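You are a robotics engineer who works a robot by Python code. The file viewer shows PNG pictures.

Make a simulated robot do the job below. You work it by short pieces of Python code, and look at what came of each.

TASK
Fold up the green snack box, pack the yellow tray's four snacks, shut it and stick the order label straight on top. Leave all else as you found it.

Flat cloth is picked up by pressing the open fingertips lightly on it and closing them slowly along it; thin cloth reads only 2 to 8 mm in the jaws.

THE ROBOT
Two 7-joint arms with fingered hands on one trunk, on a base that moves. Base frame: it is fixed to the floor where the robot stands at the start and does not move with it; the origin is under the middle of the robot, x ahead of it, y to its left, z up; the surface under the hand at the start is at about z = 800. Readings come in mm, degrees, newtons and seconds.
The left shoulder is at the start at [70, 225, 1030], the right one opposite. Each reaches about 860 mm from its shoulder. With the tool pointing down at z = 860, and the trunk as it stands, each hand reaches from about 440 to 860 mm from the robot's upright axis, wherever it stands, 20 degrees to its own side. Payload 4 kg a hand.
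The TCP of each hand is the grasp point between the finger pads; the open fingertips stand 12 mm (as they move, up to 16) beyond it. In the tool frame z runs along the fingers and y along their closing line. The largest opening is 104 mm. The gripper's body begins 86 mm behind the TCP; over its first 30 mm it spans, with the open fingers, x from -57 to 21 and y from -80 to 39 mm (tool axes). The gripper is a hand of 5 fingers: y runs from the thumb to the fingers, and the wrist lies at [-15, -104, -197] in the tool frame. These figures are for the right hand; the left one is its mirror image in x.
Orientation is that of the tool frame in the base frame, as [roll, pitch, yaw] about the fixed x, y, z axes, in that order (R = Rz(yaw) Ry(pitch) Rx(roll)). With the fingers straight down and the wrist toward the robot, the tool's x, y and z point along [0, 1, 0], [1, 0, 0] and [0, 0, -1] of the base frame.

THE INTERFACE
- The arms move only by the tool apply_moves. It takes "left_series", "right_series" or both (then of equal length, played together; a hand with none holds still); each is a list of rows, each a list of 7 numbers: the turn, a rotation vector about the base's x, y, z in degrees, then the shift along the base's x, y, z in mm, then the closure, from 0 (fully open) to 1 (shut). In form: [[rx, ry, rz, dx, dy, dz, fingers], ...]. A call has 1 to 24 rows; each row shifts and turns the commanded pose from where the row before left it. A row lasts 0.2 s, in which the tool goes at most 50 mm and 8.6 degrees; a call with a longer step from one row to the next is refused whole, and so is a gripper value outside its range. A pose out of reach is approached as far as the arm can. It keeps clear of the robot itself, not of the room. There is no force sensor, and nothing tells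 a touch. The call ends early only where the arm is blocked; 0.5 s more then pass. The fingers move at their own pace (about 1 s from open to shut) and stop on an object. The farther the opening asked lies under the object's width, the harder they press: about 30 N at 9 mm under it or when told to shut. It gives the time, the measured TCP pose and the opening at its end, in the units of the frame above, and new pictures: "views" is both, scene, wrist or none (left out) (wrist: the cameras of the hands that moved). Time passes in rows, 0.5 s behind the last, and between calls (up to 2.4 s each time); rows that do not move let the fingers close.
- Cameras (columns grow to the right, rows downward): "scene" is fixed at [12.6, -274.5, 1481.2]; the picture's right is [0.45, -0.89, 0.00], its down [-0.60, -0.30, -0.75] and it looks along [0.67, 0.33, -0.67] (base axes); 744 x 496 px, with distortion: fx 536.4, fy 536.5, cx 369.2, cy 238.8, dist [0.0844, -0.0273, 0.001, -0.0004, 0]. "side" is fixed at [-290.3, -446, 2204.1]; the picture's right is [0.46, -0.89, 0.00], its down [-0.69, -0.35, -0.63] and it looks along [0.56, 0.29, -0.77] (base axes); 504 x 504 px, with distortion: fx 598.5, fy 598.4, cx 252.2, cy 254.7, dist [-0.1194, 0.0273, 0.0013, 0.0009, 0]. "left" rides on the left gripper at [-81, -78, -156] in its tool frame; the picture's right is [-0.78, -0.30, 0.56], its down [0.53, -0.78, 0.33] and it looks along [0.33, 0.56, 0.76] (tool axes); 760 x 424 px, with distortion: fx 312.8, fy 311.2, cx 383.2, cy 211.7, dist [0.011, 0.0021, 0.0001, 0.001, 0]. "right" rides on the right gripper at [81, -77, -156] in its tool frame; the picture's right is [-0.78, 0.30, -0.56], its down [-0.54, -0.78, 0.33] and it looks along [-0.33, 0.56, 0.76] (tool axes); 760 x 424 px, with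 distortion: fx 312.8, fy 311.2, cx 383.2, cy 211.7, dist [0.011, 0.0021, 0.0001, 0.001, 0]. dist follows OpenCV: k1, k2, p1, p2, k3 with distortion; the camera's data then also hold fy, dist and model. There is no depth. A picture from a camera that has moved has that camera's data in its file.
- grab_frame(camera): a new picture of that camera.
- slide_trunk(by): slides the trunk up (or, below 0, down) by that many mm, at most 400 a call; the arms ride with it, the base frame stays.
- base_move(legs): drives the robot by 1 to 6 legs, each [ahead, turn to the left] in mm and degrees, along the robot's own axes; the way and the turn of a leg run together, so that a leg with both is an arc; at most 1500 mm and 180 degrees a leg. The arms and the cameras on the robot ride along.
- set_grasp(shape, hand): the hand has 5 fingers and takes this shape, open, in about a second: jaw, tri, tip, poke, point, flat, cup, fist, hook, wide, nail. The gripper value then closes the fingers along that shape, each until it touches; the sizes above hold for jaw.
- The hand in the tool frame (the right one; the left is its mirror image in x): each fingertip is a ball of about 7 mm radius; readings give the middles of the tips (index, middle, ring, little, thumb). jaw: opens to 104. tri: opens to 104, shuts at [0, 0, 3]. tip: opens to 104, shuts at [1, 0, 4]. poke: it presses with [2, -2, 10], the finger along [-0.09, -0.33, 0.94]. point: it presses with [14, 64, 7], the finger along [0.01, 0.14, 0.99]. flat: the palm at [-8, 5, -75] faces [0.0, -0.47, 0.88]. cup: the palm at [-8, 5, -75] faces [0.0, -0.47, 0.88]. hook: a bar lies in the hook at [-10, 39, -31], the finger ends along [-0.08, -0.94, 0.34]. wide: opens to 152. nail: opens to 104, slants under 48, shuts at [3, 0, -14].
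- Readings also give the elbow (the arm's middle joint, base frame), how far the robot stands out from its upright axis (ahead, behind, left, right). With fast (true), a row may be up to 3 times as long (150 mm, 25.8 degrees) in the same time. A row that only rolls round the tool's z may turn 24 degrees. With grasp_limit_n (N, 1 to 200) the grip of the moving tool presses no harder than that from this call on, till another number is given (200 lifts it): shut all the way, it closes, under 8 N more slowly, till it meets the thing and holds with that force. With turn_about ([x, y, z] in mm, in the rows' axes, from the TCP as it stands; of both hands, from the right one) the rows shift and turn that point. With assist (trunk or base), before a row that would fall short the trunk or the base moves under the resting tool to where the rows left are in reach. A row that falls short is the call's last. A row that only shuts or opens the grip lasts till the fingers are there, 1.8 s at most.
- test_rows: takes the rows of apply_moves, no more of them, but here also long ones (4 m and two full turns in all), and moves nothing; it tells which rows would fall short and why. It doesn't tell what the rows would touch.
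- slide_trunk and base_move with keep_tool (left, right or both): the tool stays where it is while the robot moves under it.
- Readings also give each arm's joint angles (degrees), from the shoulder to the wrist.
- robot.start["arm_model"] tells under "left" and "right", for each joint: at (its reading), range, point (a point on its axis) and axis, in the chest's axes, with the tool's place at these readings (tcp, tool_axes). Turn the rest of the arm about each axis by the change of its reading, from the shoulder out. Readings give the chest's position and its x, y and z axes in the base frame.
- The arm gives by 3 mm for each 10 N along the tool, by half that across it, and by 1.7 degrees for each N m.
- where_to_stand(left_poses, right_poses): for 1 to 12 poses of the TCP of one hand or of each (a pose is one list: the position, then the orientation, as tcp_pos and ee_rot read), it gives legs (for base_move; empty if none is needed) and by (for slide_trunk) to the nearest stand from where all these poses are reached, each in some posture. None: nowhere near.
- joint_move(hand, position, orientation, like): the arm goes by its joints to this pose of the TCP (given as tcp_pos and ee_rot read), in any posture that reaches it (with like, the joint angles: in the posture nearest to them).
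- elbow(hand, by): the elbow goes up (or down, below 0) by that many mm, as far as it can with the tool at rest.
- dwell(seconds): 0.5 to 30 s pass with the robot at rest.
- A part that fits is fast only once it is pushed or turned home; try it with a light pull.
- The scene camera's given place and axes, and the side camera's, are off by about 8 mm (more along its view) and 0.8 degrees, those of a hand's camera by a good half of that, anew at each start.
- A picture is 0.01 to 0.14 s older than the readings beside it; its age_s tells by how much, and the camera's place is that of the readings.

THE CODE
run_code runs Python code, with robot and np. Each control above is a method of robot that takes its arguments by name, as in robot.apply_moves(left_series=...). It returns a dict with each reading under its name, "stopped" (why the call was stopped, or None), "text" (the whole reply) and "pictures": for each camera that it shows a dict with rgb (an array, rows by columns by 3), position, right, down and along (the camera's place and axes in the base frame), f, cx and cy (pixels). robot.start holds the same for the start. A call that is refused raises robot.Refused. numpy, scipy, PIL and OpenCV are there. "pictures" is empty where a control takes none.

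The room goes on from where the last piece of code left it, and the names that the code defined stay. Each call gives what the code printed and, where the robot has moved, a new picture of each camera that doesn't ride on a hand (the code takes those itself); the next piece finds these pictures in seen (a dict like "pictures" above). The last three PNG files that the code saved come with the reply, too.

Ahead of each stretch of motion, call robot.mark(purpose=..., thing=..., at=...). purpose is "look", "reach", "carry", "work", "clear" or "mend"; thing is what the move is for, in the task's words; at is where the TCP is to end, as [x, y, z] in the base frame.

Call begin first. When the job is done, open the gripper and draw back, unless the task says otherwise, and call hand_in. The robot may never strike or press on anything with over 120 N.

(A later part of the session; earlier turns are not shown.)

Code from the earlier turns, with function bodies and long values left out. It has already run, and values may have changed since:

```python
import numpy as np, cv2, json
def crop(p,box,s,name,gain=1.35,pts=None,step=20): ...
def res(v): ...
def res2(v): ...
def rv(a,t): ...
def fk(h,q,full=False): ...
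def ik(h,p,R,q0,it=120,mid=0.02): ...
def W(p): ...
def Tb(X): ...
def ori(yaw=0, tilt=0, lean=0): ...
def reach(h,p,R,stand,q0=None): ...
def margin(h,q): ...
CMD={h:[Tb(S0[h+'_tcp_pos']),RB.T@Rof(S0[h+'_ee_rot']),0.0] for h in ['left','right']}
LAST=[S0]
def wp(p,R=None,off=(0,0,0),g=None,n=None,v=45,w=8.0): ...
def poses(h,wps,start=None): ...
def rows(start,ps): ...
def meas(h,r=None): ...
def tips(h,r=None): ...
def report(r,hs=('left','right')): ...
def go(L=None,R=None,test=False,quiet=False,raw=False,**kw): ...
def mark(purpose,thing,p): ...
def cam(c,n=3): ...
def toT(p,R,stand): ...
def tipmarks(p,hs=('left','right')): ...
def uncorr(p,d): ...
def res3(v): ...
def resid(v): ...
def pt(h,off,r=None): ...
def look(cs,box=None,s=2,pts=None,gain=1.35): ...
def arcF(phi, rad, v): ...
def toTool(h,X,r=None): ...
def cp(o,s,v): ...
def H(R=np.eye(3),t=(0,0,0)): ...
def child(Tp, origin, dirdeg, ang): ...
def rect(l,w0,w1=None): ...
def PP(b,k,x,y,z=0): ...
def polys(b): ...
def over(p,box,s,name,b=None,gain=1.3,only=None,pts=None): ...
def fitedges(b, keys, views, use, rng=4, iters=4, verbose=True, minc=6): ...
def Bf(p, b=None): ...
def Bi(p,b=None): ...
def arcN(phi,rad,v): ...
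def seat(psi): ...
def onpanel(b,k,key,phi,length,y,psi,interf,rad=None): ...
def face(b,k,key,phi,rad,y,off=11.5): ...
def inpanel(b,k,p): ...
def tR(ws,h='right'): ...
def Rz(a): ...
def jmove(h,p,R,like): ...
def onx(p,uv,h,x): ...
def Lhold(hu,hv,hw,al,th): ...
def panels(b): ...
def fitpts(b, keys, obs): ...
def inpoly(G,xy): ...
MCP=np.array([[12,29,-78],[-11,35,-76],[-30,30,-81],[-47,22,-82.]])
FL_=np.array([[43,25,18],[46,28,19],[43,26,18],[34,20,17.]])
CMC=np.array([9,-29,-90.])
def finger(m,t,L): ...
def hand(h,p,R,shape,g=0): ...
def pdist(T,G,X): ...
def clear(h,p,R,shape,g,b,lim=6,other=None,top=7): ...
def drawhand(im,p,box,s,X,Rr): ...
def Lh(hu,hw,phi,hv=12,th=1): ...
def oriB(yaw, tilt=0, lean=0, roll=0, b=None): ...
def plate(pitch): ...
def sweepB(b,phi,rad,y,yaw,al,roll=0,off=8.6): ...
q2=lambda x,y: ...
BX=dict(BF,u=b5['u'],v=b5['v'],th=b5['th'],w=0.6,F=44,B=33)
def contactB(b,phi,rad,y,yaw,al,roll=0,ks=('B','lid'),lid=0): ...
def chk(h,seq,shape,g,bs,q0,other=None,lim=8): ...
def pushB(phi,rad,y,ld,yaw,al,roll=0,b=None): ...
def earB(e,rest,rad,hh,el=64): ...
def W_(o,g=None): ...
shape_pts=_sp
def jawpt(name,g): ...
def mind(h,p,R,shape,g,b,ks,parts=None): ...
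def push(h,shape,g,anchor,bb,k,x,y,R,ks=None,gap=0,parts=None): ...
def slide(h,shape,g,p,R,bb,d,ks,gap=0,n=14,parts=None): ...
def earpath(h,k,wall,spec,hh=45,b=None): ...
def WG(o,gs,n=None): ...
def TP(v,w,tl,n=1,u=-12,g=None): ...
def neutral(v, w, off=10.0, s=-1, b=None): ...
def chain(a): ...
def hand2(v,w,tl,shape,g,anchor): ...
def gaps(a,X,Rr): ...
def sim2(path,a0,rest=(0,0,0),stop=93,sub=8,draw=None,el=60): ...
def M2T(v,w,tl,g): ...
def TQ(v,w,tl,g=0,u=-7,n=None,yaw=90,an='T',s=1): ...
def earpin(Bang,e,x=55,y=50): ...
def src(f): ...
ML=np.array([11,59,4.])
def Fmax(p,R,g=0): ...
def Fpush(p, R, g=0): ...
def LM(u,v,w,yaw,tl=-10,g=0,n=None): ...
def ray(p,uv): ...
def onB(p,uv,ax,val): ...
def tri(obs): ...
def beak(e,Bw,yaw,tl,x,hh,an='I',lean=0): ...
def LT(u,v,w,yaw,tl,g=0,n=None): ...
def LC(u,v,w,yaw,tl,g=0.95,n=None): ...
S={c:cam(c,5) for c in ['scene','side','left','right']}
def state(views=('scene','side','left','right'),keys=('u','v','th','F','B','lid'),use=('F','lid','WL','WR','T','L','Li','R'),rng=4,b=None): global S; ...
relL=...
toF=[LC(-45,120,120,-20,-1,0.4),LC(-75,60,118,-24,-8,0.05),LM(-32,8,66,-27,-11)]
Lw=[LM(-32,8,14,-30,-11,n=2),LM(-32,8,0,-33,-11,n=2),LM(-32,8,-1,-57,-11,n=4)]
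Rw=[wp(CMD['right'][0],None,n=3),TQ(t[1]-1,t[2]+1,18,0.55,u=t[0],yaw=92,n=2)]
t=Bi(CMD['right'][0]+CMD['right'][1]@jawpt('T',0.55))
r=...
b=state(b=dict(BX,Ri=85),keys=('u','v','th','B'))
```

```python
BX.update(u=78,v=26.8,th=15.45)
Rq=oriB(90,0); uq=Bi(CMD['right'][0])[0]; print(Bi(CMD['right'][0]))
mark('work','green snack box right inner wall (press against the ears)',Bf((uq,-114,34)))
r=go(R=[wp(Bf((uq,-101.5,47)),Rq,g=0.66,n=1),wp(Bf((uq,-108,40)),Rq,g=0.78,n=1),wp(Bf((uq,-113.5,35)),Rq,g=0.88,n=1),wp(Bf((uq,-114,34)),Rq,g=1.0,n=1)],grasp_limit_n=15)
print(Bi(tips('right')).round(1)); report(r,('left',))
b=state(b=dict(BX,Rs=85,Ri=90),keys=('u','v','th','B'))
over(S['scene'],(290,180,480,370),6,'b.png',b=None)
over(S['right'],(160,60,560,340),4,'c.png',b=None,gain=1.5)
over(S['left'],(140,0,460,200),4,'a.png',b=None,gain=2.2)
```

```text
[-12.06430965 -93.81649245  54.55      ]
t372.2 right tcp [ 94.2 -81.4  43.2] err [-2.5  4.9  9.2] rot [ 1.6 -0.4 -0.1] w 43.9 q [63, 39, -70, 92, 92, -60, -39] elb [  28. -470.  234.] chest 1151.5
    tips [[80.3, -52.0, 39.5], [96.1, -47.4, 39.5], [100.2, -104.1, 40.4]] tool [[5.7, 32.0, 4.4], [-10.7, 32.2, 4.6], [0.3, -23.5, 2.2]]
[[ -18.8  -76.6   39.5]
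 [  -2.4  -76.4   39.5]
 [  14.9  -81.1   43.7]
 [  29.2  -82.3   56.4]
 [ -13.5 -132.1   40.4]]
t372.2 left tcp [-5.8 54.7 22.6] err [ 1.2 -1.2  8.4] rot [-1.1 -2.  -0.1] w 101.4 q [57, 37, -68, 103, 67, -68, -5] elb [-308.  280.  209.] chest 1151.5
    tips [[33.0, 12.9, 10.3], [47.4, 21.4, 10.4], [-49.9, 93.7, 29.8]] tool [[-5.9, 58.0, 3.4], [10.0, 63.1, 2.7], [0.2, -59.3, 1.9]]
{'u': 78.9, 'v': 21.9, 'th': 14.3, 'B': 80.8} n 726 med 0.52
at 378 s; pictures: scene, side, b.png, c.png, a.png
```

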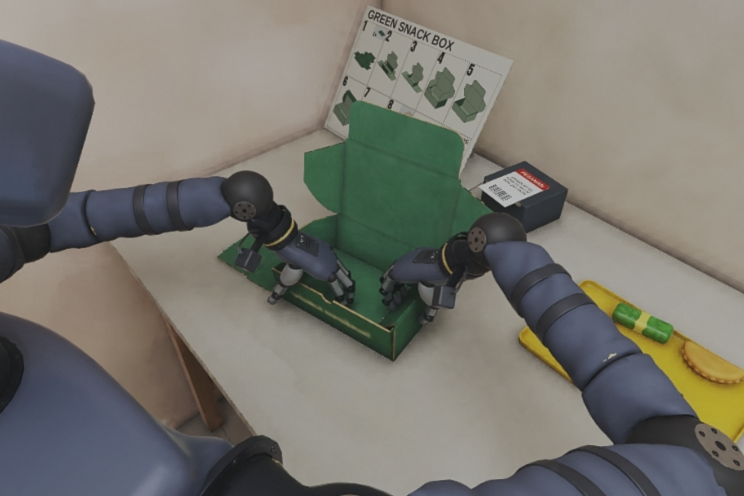

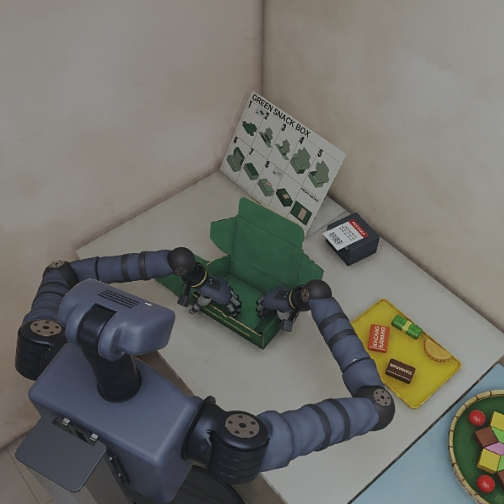

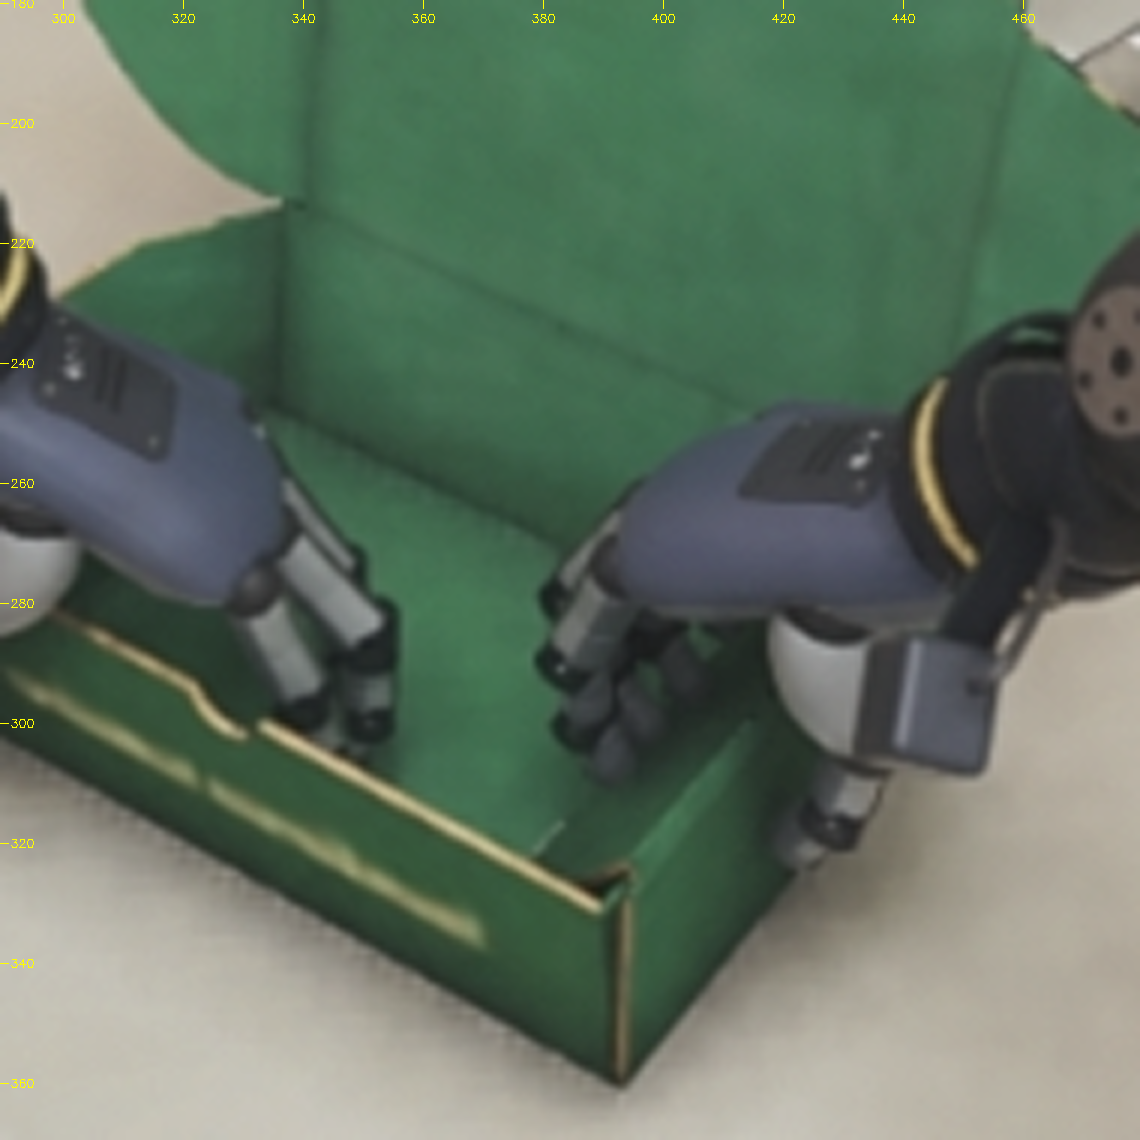

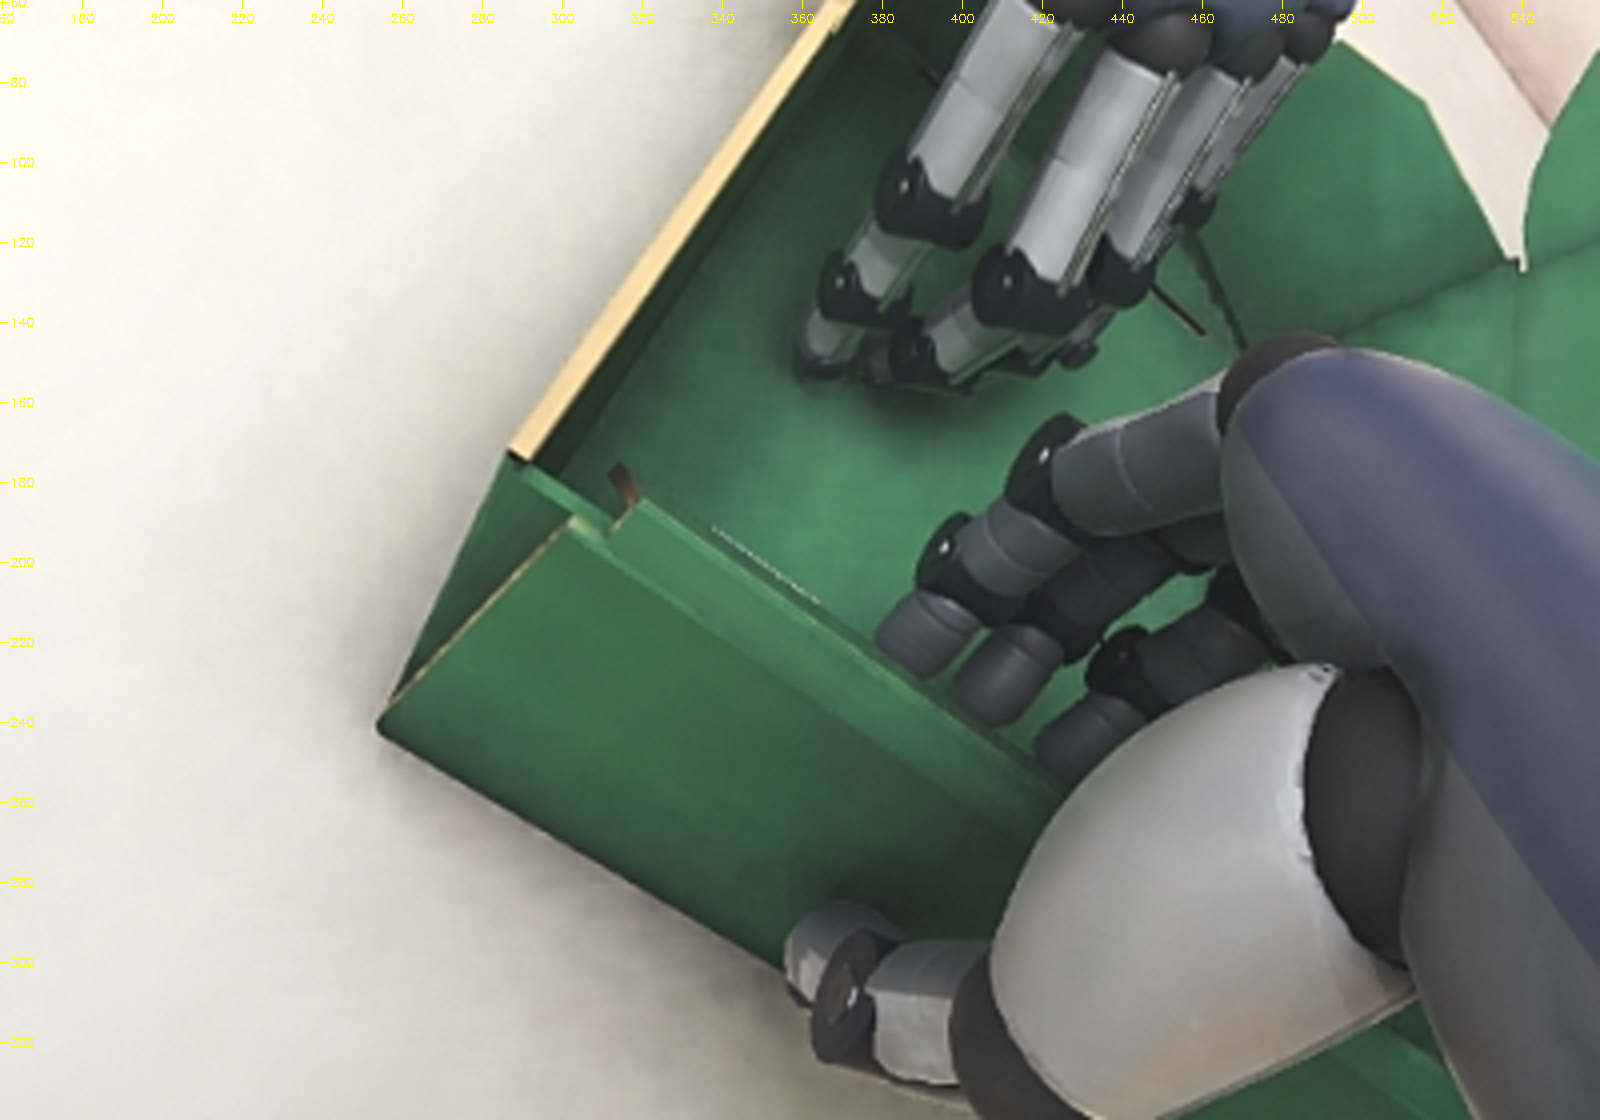

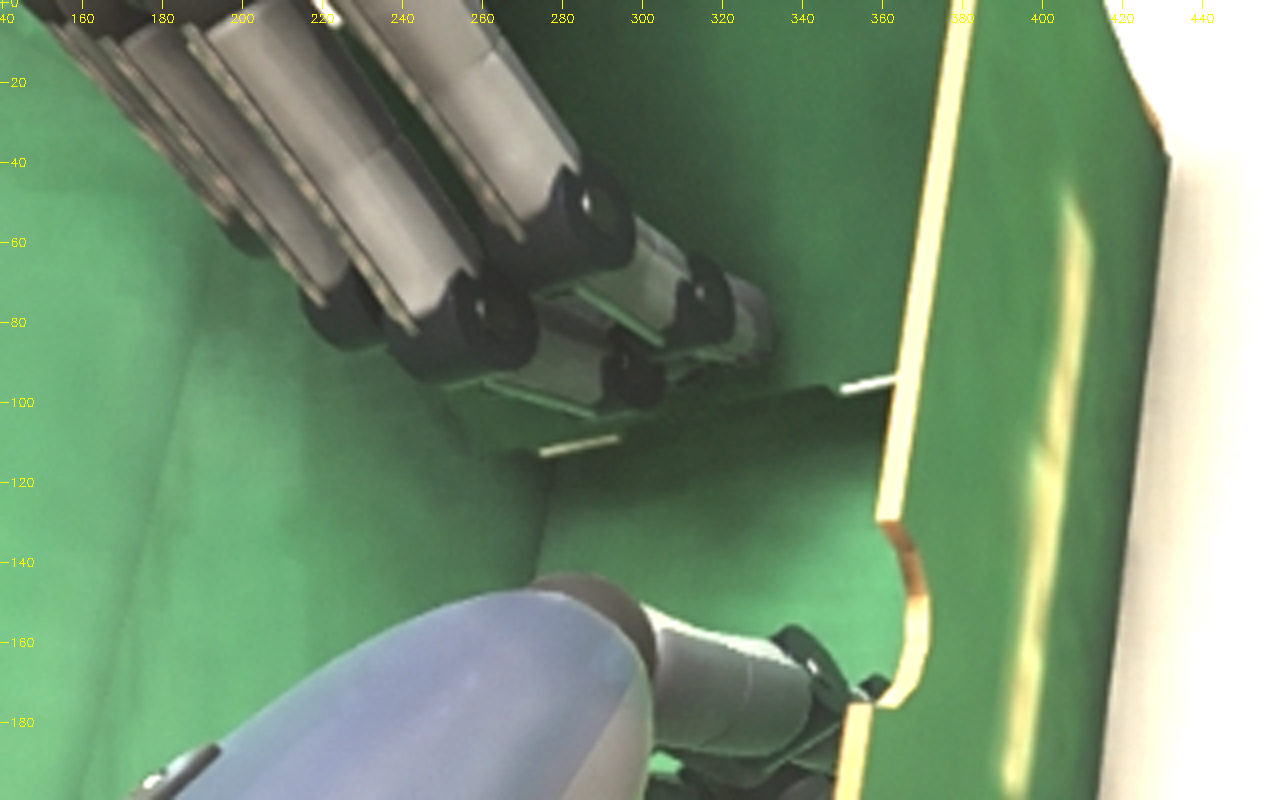

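```python
S={c:cam(c,5) for c in ['scene','side','left','right']}
sc,pl,pr=S['scene'],S['left'],S['right']
b=fitedges(b,['u','v','th','B','F'],list(S.values()),['F','lid','WL','WR','T','L','Li','R'],rng=3)
crop(pr,(275,155,345,225),14,'a.png',gain=1.8)
crop(sc,(370,300,415,345),22,'b.png',gain=1.8)
crop(S['side'],(235,295,300,355),16,'c.png',gain=1.8)
```

```text
{'u': 78.6, 'v': 21.9, 'th': 14.4, 'B': 80.8, 'F': 85.5} n 684 med 0.46
at 388 s; pictures: a.png, b.png, c.png
```

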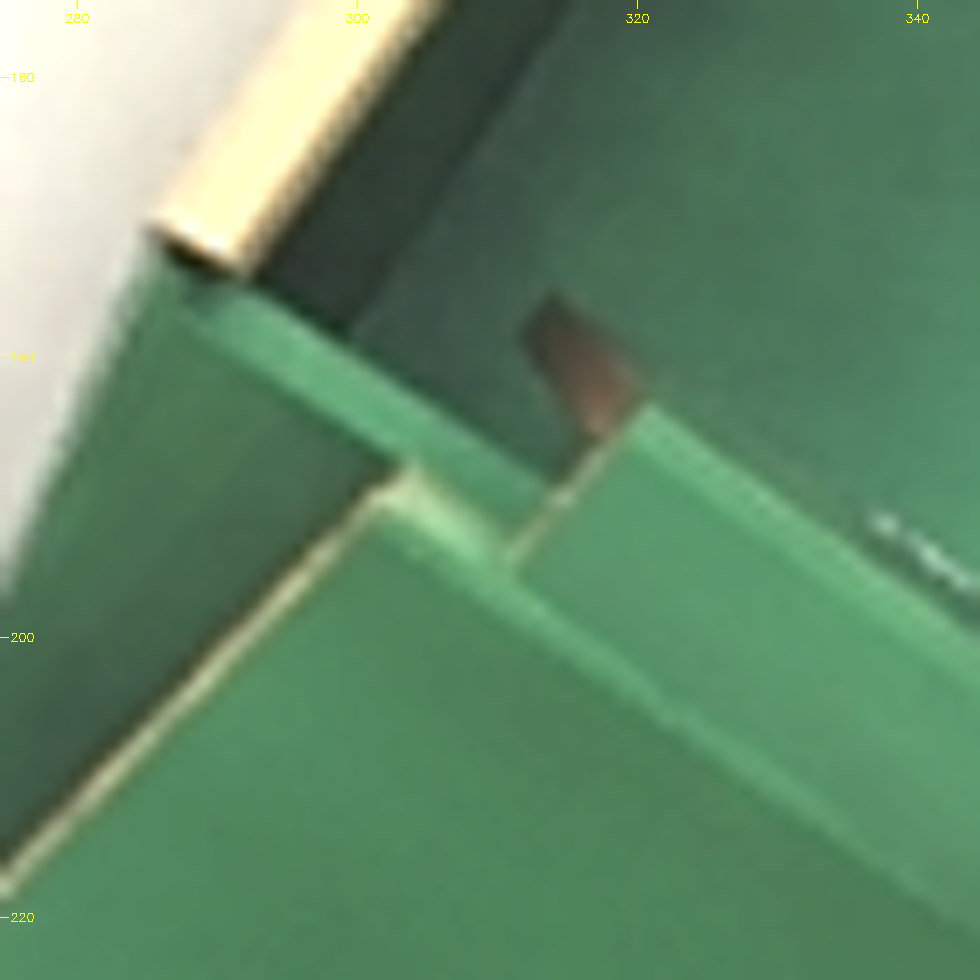

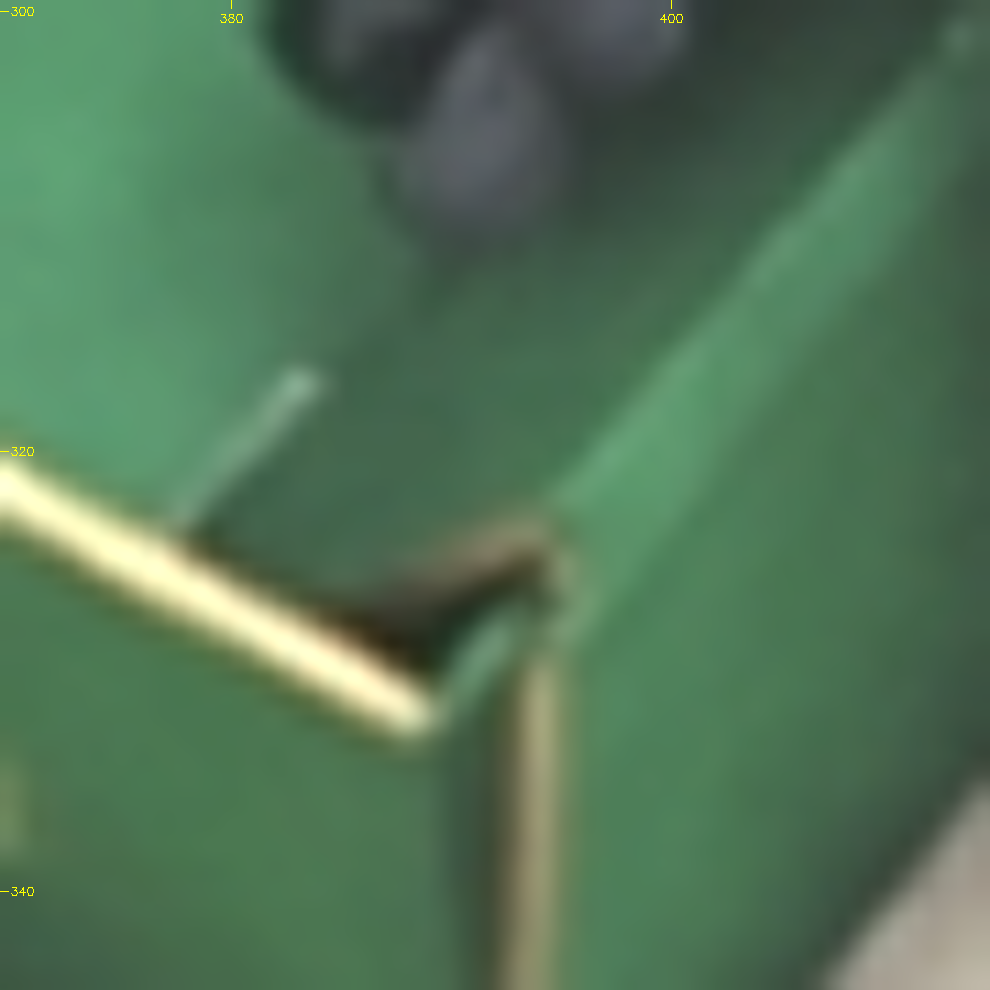

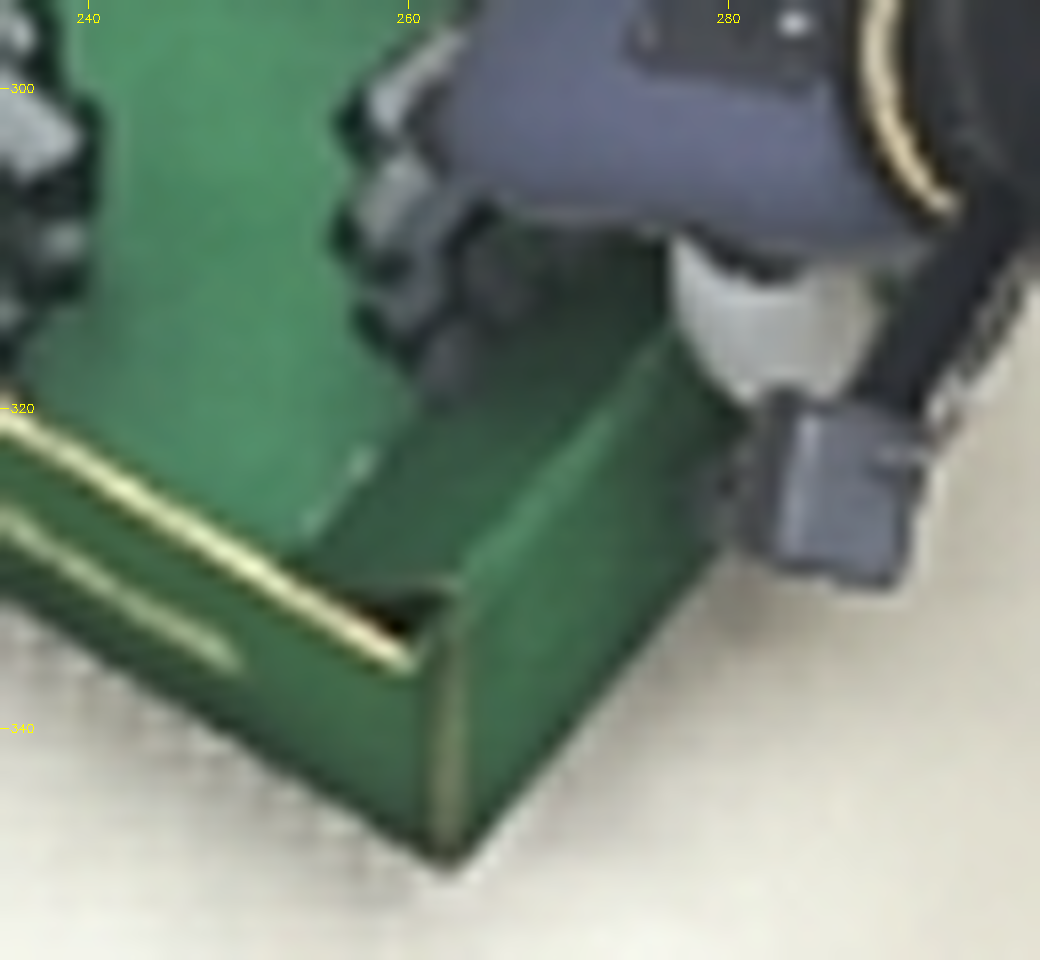

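```python
BX.update(u=78.6,v=21.9,th=14.4,B=80.8,F=86,R=90,Rs=35,Ri=110,BL=60,FL=93)
pm,Rm=meas('right'); print(Bi(pm),Bi(CMD['right'][0]))
m=Bi(CMD['left'][0]+CMD['left'][1]@ML); print(m)
Rrel=[wp(Bf((-11,-103.5,40)),oriB(90,0),n=1)]
outL=[LM(m[0],m[1],4,-50,-11,n=1),LM(m[0],m[1],16,-42,-11,n=1),LM(m[0],m[1]+3,58,-34,-9),LC(-72,70,112,-16,0,0),LC(-58,108,132,10,9,0)]
ps=poses('left',outL)
oR=hand('right',pm,Rm,'jaw',0.55)
chk('left',[(p,R) for p,R,g in ps],'jaw',0,[dict(BX,F=80)]*len(ps),LAST[0]['left_joint angles'],other=oR,lim=12)
```

```text
[ -10.54224616 -103.98380497   43.2       ] [  -9.33581113 -109.30666384   34.        ]
[-33.09297233  13.33356196  -1.        ]
[-78.  50.  19.] q [57, 36, -69, 105, 64, -71, 3] 0.0 0.0 middletip/base:-6 indextip/base:-5 middletip/table:-3 ringtip/base:-2 indextip/table:-2 thenar/F:-1 ringtip/table:1
[-83.  43.  31.] q [57, 36, -68, 108, 59, -74, 14] 0.0 0.0 middletip/base:6 indextip/base:7 middletip/table:9 ringtip/base:10 indextip/table:10 thenar/F:11
[-87.  39.  71.] q [59, 37, -66, 114, 57, -78, 26] 0.0 0.0 
[-82.  50.  85.] q [59, 39, -64, 117, 54, -79, 32] 0.0 0.0 
[-77.  60.  98.] q [59, 40, -63, 119, 51, -79, 38] 0.0 0.0 
[-72.  70. 112.] q [59, 42, -61, 121, 47, -81, 44] 0.0 0.0 
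[-68.  80. 117.] q [58, 42, -61, 123, 42, -83, 51] 0.0 0.0 
[-65.  89. 122.] q [58, 42, -61, 125, 38, -86, 57] 0.0 0.0 
[-62.  99. 127.] q [57, 42, -61, 126, 33, -90, 63] 0.0 0.0 
[-58. 108. 132.] q [57, 41, -61, 126, 29, -94, 68] 0.0 0.0
at 388 s; pictures: none, as the robot has not moved
```

```python
mark('mend','green snack box front and back walls (hold both upright)',Bf((-28,118,80)))
r=go(L=[wp(CMD['left'][0],None,n=1)]+outL,R=Rrel,grasp_limit_n=10)
r=robot.set_grasp(shape='wide',hand='left'); CMD['left'][2]=0; report(r)
print(np.round(r['left_fingertips'],1).tolist())
b=state(b=dict(BX,F=80))
over(S['scene'],(190,80,510,370),4,'b.png',b=b)
over(S['left'],(0,0,760,424),2,'a.png',b=b,gain=1.5)
over(S['right'],(160,0,560,280),4,'c.png',b=b,gain=1.5)
```

```text
t391.5 left tcp [ -4.6 111.9 133.2] err [-0.1 -0.2  1.2] rot [ 0.1 -0.3 -0. ] w 94.5 q [58, 41, -62, 127, 29, -94, 69] elb [-326.  296.  218.] chest 1148.7
    tips [[50.5, 130.4, 139.2], [44.8, 145.7, 138.7], [-57.4, 88.1, 123.2]] tool [[-5.9, 58.0, 3.4], [10.4, 59.0, 4.1], [0.1, -58.8, 0.5]]
t391.5 right tcp [ 95.4 -79.5  42.3] err [1.7 1.6 2.3] rot [0.4 0.  0.2] w 41.3 q [64, 38, -71, 92, 91, -61, -37] elb [  29. -469.  232.] chest 1148.7
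    tips [[82.4, -53.0, 38.0], [98.3, -47.8, 38.4], [100.6, -103.0, 39.8]] tool [[5.9, 28.9, 4.5], [-10.8, 30.0, 4.1], [0.9, -24.0, 2.3]]
t392.7 left tcp [ -4.6 111.9 132.9] err [-0.1 -0.2  0.9] rot [ 0.2 -0.2 -0.1] w 151.1 q [58, 41, -62, 127, 29, -94, 68] elb [-326.  296.  218.] chest 1148.7
    tips [[69.5, 139.4, 159.7], [62.7, 154.4, 157.5], [-81.5, 77.4, 133.4]] tool [[-5.3, 82.1, -13.7], [11.1, 81.7, -11.5], [0.1, -83.1, -14.1]]
t392.7 right tcp [ 95.4 -79.5  42.3] err [1.7 1.6 2.3] rot [0.5 0.  0.2] w 41.3 q [64, 38, -71, 92, 91, -61, -37] elb [  29. -469.  232.] chest 1148.7
    tips [[82.4, -53.0, 38.0], [98.3, -47.7, 38.5], [100.6, -103.0, 39.8]] tool [[5.9, 28.9, 4.5], [-10.8, 30.0, 4.1], [0.9, -24.0, 2.3]]
[[-5.3, 82.1, -13.7], [11.1, 81.7, -11.5], [27.6, 81.5, -15.2], [44.1, 72.7, -31.9], [0.1, -83.1, -14.1]]
{'u': 80.7, 'v': 20.1, 'th': 14.6, 'F': 79.4, 'B': 81.6, 'lid': -0.6} n 772 med 0.53
at 393 s; pictures: scene, side, b.png, a.png, c.png
```

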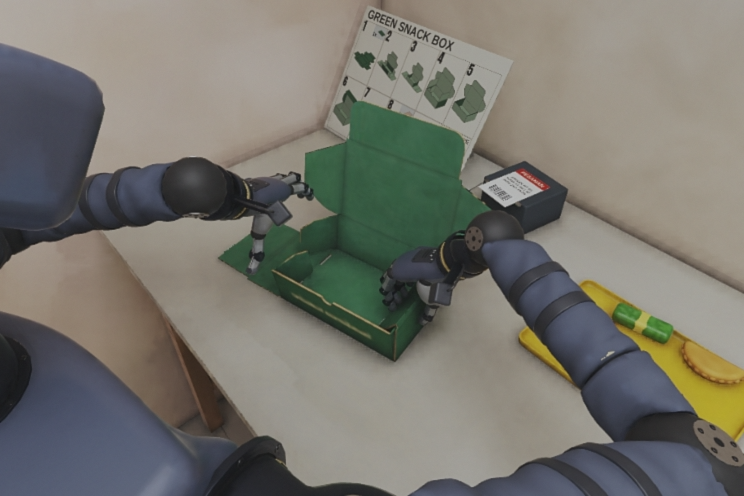

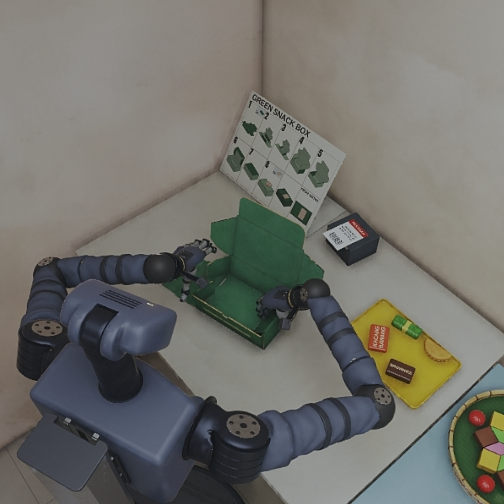

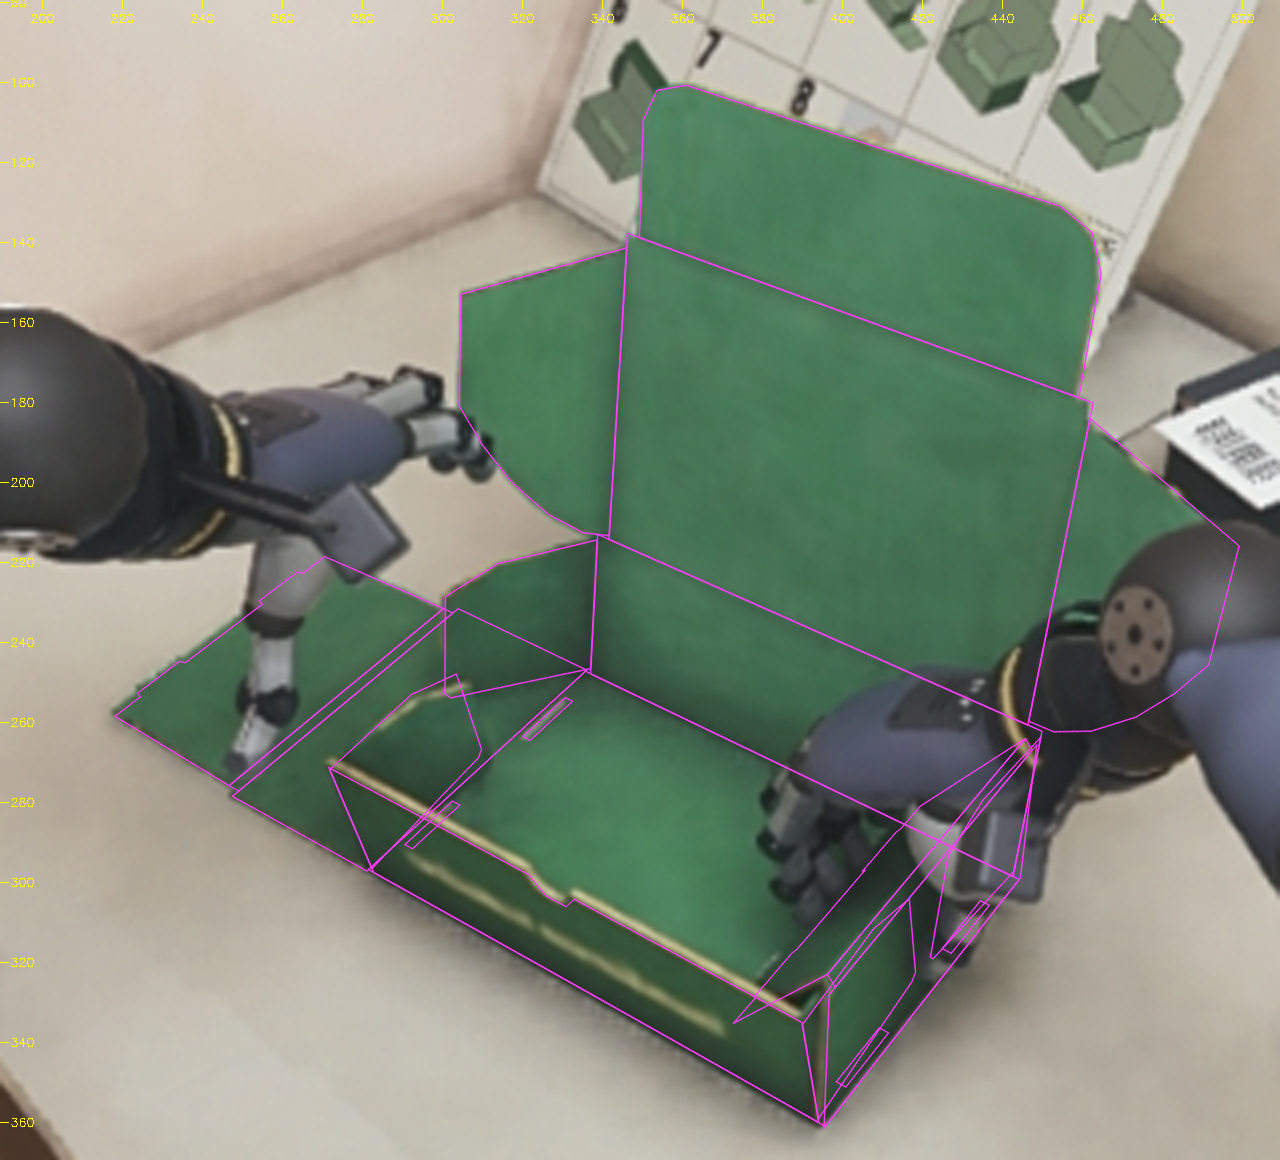

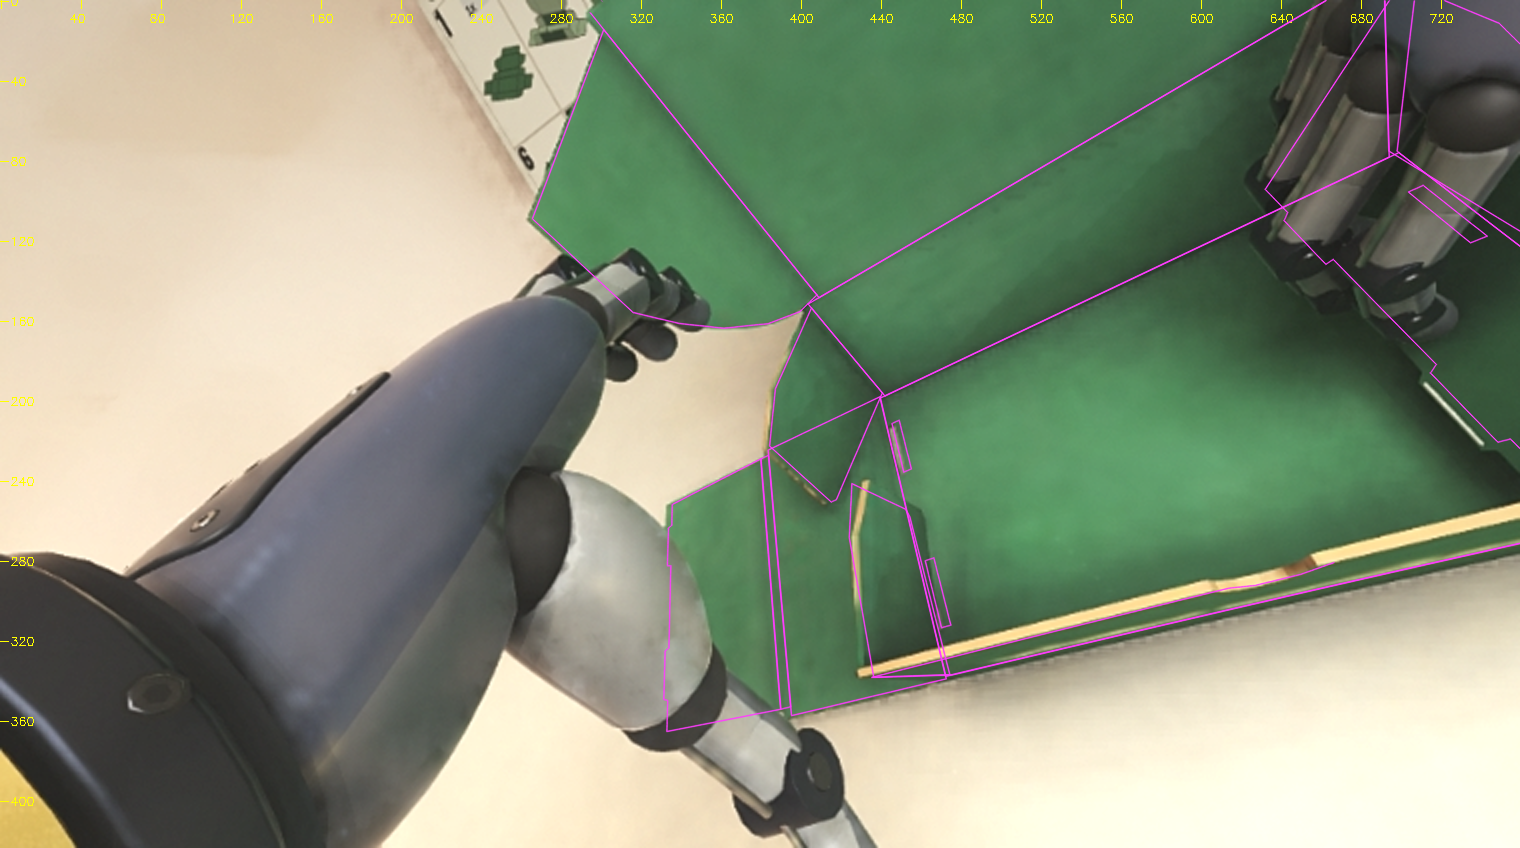

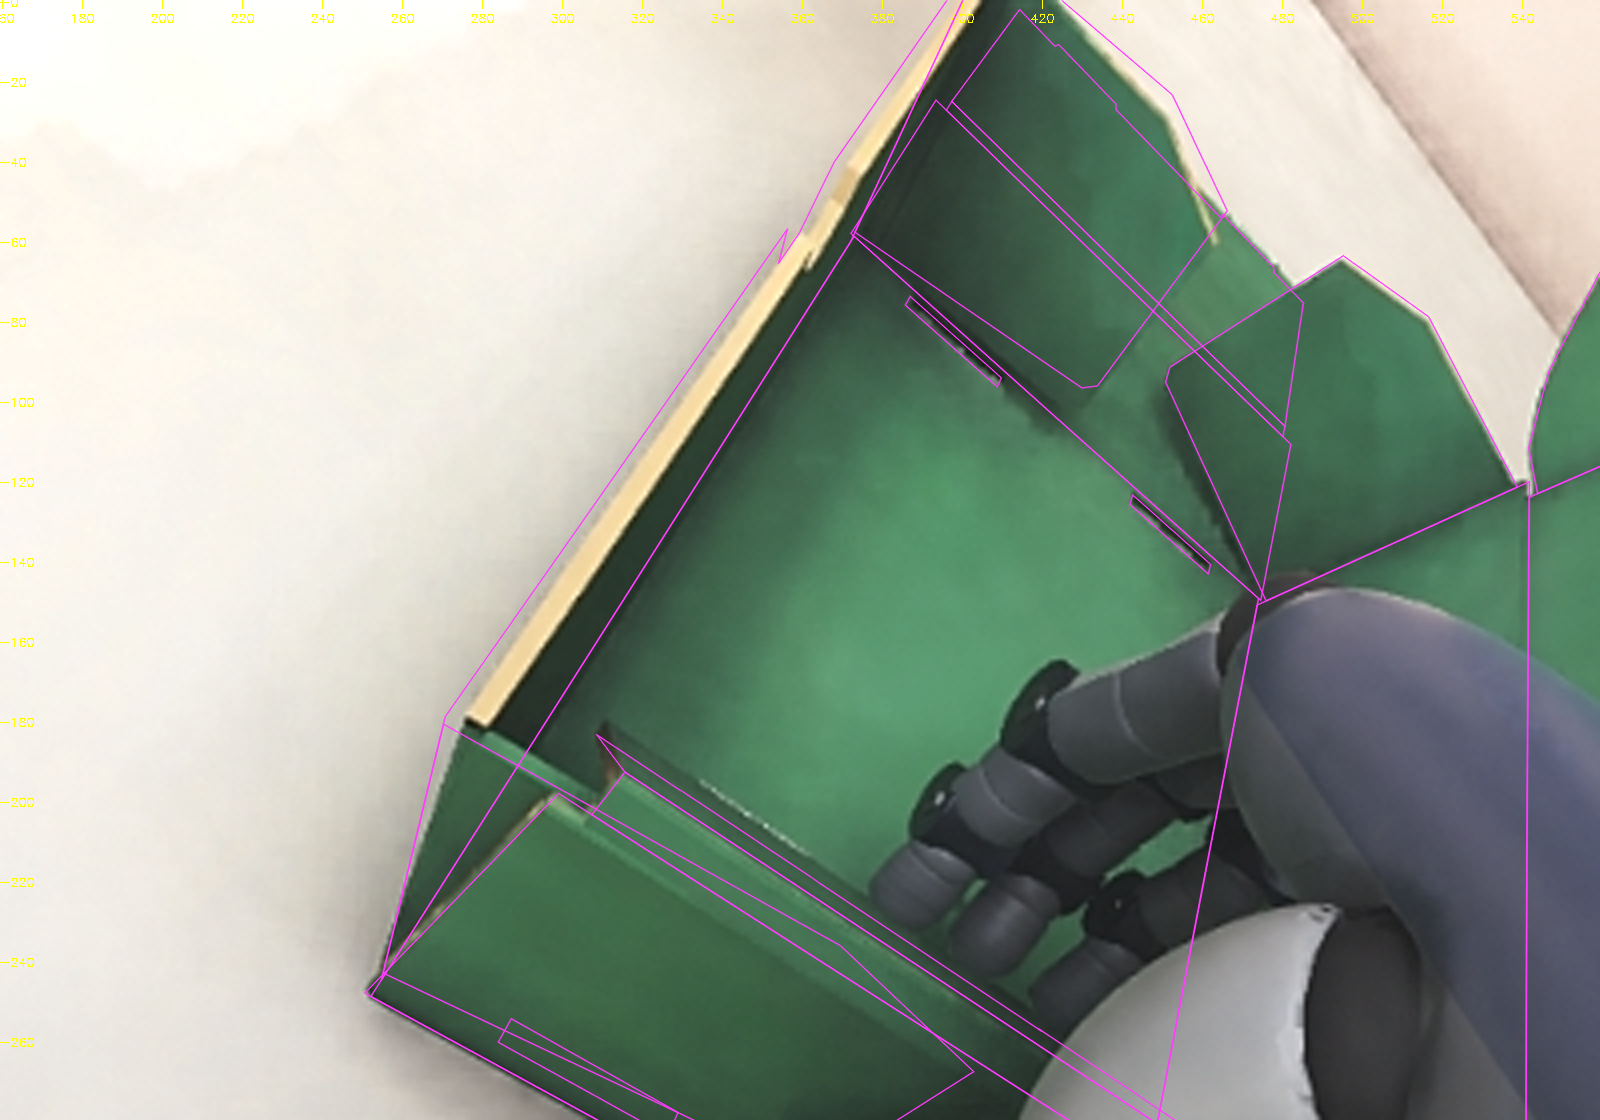

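```python
BX.update(b); BX.update(F=81.5,B=81.3,lid=-0.3,FL=98,BL=60)
pl=S['left']; sc=S['scene']; pr=S['right']
bb=fitpts(BX,['BL'],[(pl,'BL',48.5,-72.5,(386,194)),(pl,'BL',73,-60,(382.5,226)),(sc,'BL',48.5,-72.5,(313.5,220.5)),(sc,'BL',73,-60,(300.5,228.5)),(pr,'BL',48.5,-72.5,(516.5,79)),(pr,'BL',73,-60,(495,64))])
print('corner tri',Bi(tri([(pl,(386,194)),(sc,(313.5,220.5)),(pr,(516.5,79))])),'model',Bi(PP(bb,'BL',48.5,-72.5)))
BX['BL']=bb['BL']
_sp=shape_pts
def shape_pts(shape,g=0):
    if shape!='wide': return _sp(shape,g)
    if g>=0.316: return _sp('jaw',(g-0.316)/0.684)
    s=g/0.316; T=np.array([[5.3,82,-13.7],[-11,82,-11.5],[-27.6,81.5,-15.2],[-44,72.7,-32.]])*(1-s)+s*np.array([[6,59,3],[-11,59,4],[-28,60,0],[-43,57,-19.]])
    th_=np.array([CMC,(3,-58,-55),(0,-73,-35),(0,-83,-14)])*(1-s)+s*np.array([CMC,(3,-48,-48),(0,-57,-22),(0,-59,2)])
    caps=[]
    for i,nm in enumerate(['index','middle','ring','little']):
        P_=finger(MCP[i],T[i],FL_[i]); caps+=[(nm,P_[0],P_[1],10,9.5),(nm,P_[1],P_[2],9.5,8),(nm+'tip',P_[2],P_[3],8,7.2)]
        caps.append(('palm',np.array([-15+(MCP[i][0]+17)*0.55,-45,-120.]),MCP[i],20,12))
    caps+=[('thenar',th_[0],th_[1],16,13),('thumb',th_[1],th_[2],11,9.5),('thumbtip',th_[2],th_[3],9,7.6),('camera',np.array([84,-82,-163.]),np.array([86,-86,-168.]),23,23)]
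    N=[];C=[];Rr=[]
    for nm,a,b_,r0,r1 in caps:
        for s in np.linspace(0,1,max(2,int(np.linalg.norm(b_-a)/6)+1)): N.append(nm); C.append(a+(b_-a)*s); Rr.append(r0+(r1-r0)*s)
    return np.array(N),np.array(C),np.array(Rr)
WM=np.array([11.1,81.7,-11.5]); WT=np.array([0.1,-83.1,-14.1])
E=PP(BX,'BL',45,-72.7); Re=oriB(9,11)
for h in (30,13,7):
    p=E+[0,0,h]-Re@WM; print(Bi(p).round(1),Bi(p+Re@WT).round(1),clear('left',p,Re,'wide',0,BX,lim=14))
```

```text
{'BL': 59.0} 3.9
corner tri [ 46.7899482  140.18298247  79.03921321] model [ 46.88170519 139.49545313  79.90264999]
[-25.4 114.5  82.8] [-108.7  101.4   80.8] middle/WL:8 middletip/WL:8 ringtip/WL:11 thumbtip/F:12 ring/WL:13
[-25.4 114.5  65.8] [-108.7  101.4   63.8] middletip/BL:5 thumb/F:6 thumbtip/F:7 middle/WL:7 middletip/WL:7 thumbtip/FL:11 thumb/FL:11
[-25.4 114.5  59.8] [-108.7  101.4   57.8] middletip/BL:-1 thumb/F:3 thumbtip/F:5 indextip/BL:8 middle/WL:8 middletip/WL:8 thumbtip/FL:9
at 393 s; pictures: none, as the robot has not moved
```

```python
pE=E+[0,0,13]-Re@WM
dB=lambda *a: Rz(BX['th'])@np.array(a,float)
r=go(L=[wp(pE+dB(-14,-1,34),oriB(9.5,10),g=0,n=1),wp(pE+dB(-3,0,8),Re,n=1),wp(pE,Re,n=1)],R=[wp(CMD['right'][0]+[0,0,1],None,n=1)],grasp_limit_n=5)
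print(Bi(tips('left')).round(1),Bi(E))
S={c:cam(c) for c in ['scene','left','right']}
over(S['left'],(280,110,500,290),6,'a.png',b=BX,gain=1.5,only=['BL'],pts=[E])
over(S['scene'],(240,170,370,300),8,'b.png',b=BX,only=['BL'],pts=[E])
over(S['right'],(420,0,600,160),6,'c.png',b=BX,gain=1.3,only=['BL'],pts=[E])
```

```text
t393.8 left tcp [ 26.8 123.5  68.8] err [-0.3 -1.   3. ] rot [ 0.  -0.   0.1] w 151.7 q [52, 40, -66, 118, 19, -83, 68] elb [-328.  287.  190.] chest 1148.8
    tips [[100.3, 150.1, 97.9], [95.0, 164.9, 97.5], [-51.5, 88.9, 67.0]] tool [[-5.3, 82.1, -13.7], [10.4, 83.1, -13.1], [-0.1, -84.4, -14.6]]
t393.8 right tcp [ 95.3 -79.6  42.2] err [1.6 1.5 1.2] rot [ 0.4 -0.1  0.2] w 41.3 q [64, 38, -71, 92, 91, -61, -37] elb [  29. -469.  232.] chest 1148.8
    tips [[82.3, -53.1, 37.9], [98.2, -47.8, 38.3], [101.0, -103.2, 40.2]] tool [[5.9, 28.9, 4.5], [-10.8, 30.0, 4.1], [0.4, -24.3, 1.8]]
[[  51.8  120.8   97.9]
 [  50.4  136.5   97.5]
 [  47.7  152.8  101.8]
 [  33.4  169.3  118. ]
 [-110.5  100.    67. ]] [ 49.87683292 137.69165754  79.64665905]
at 394 s; pictures: scene, side, a.png, b.png, c.png
```

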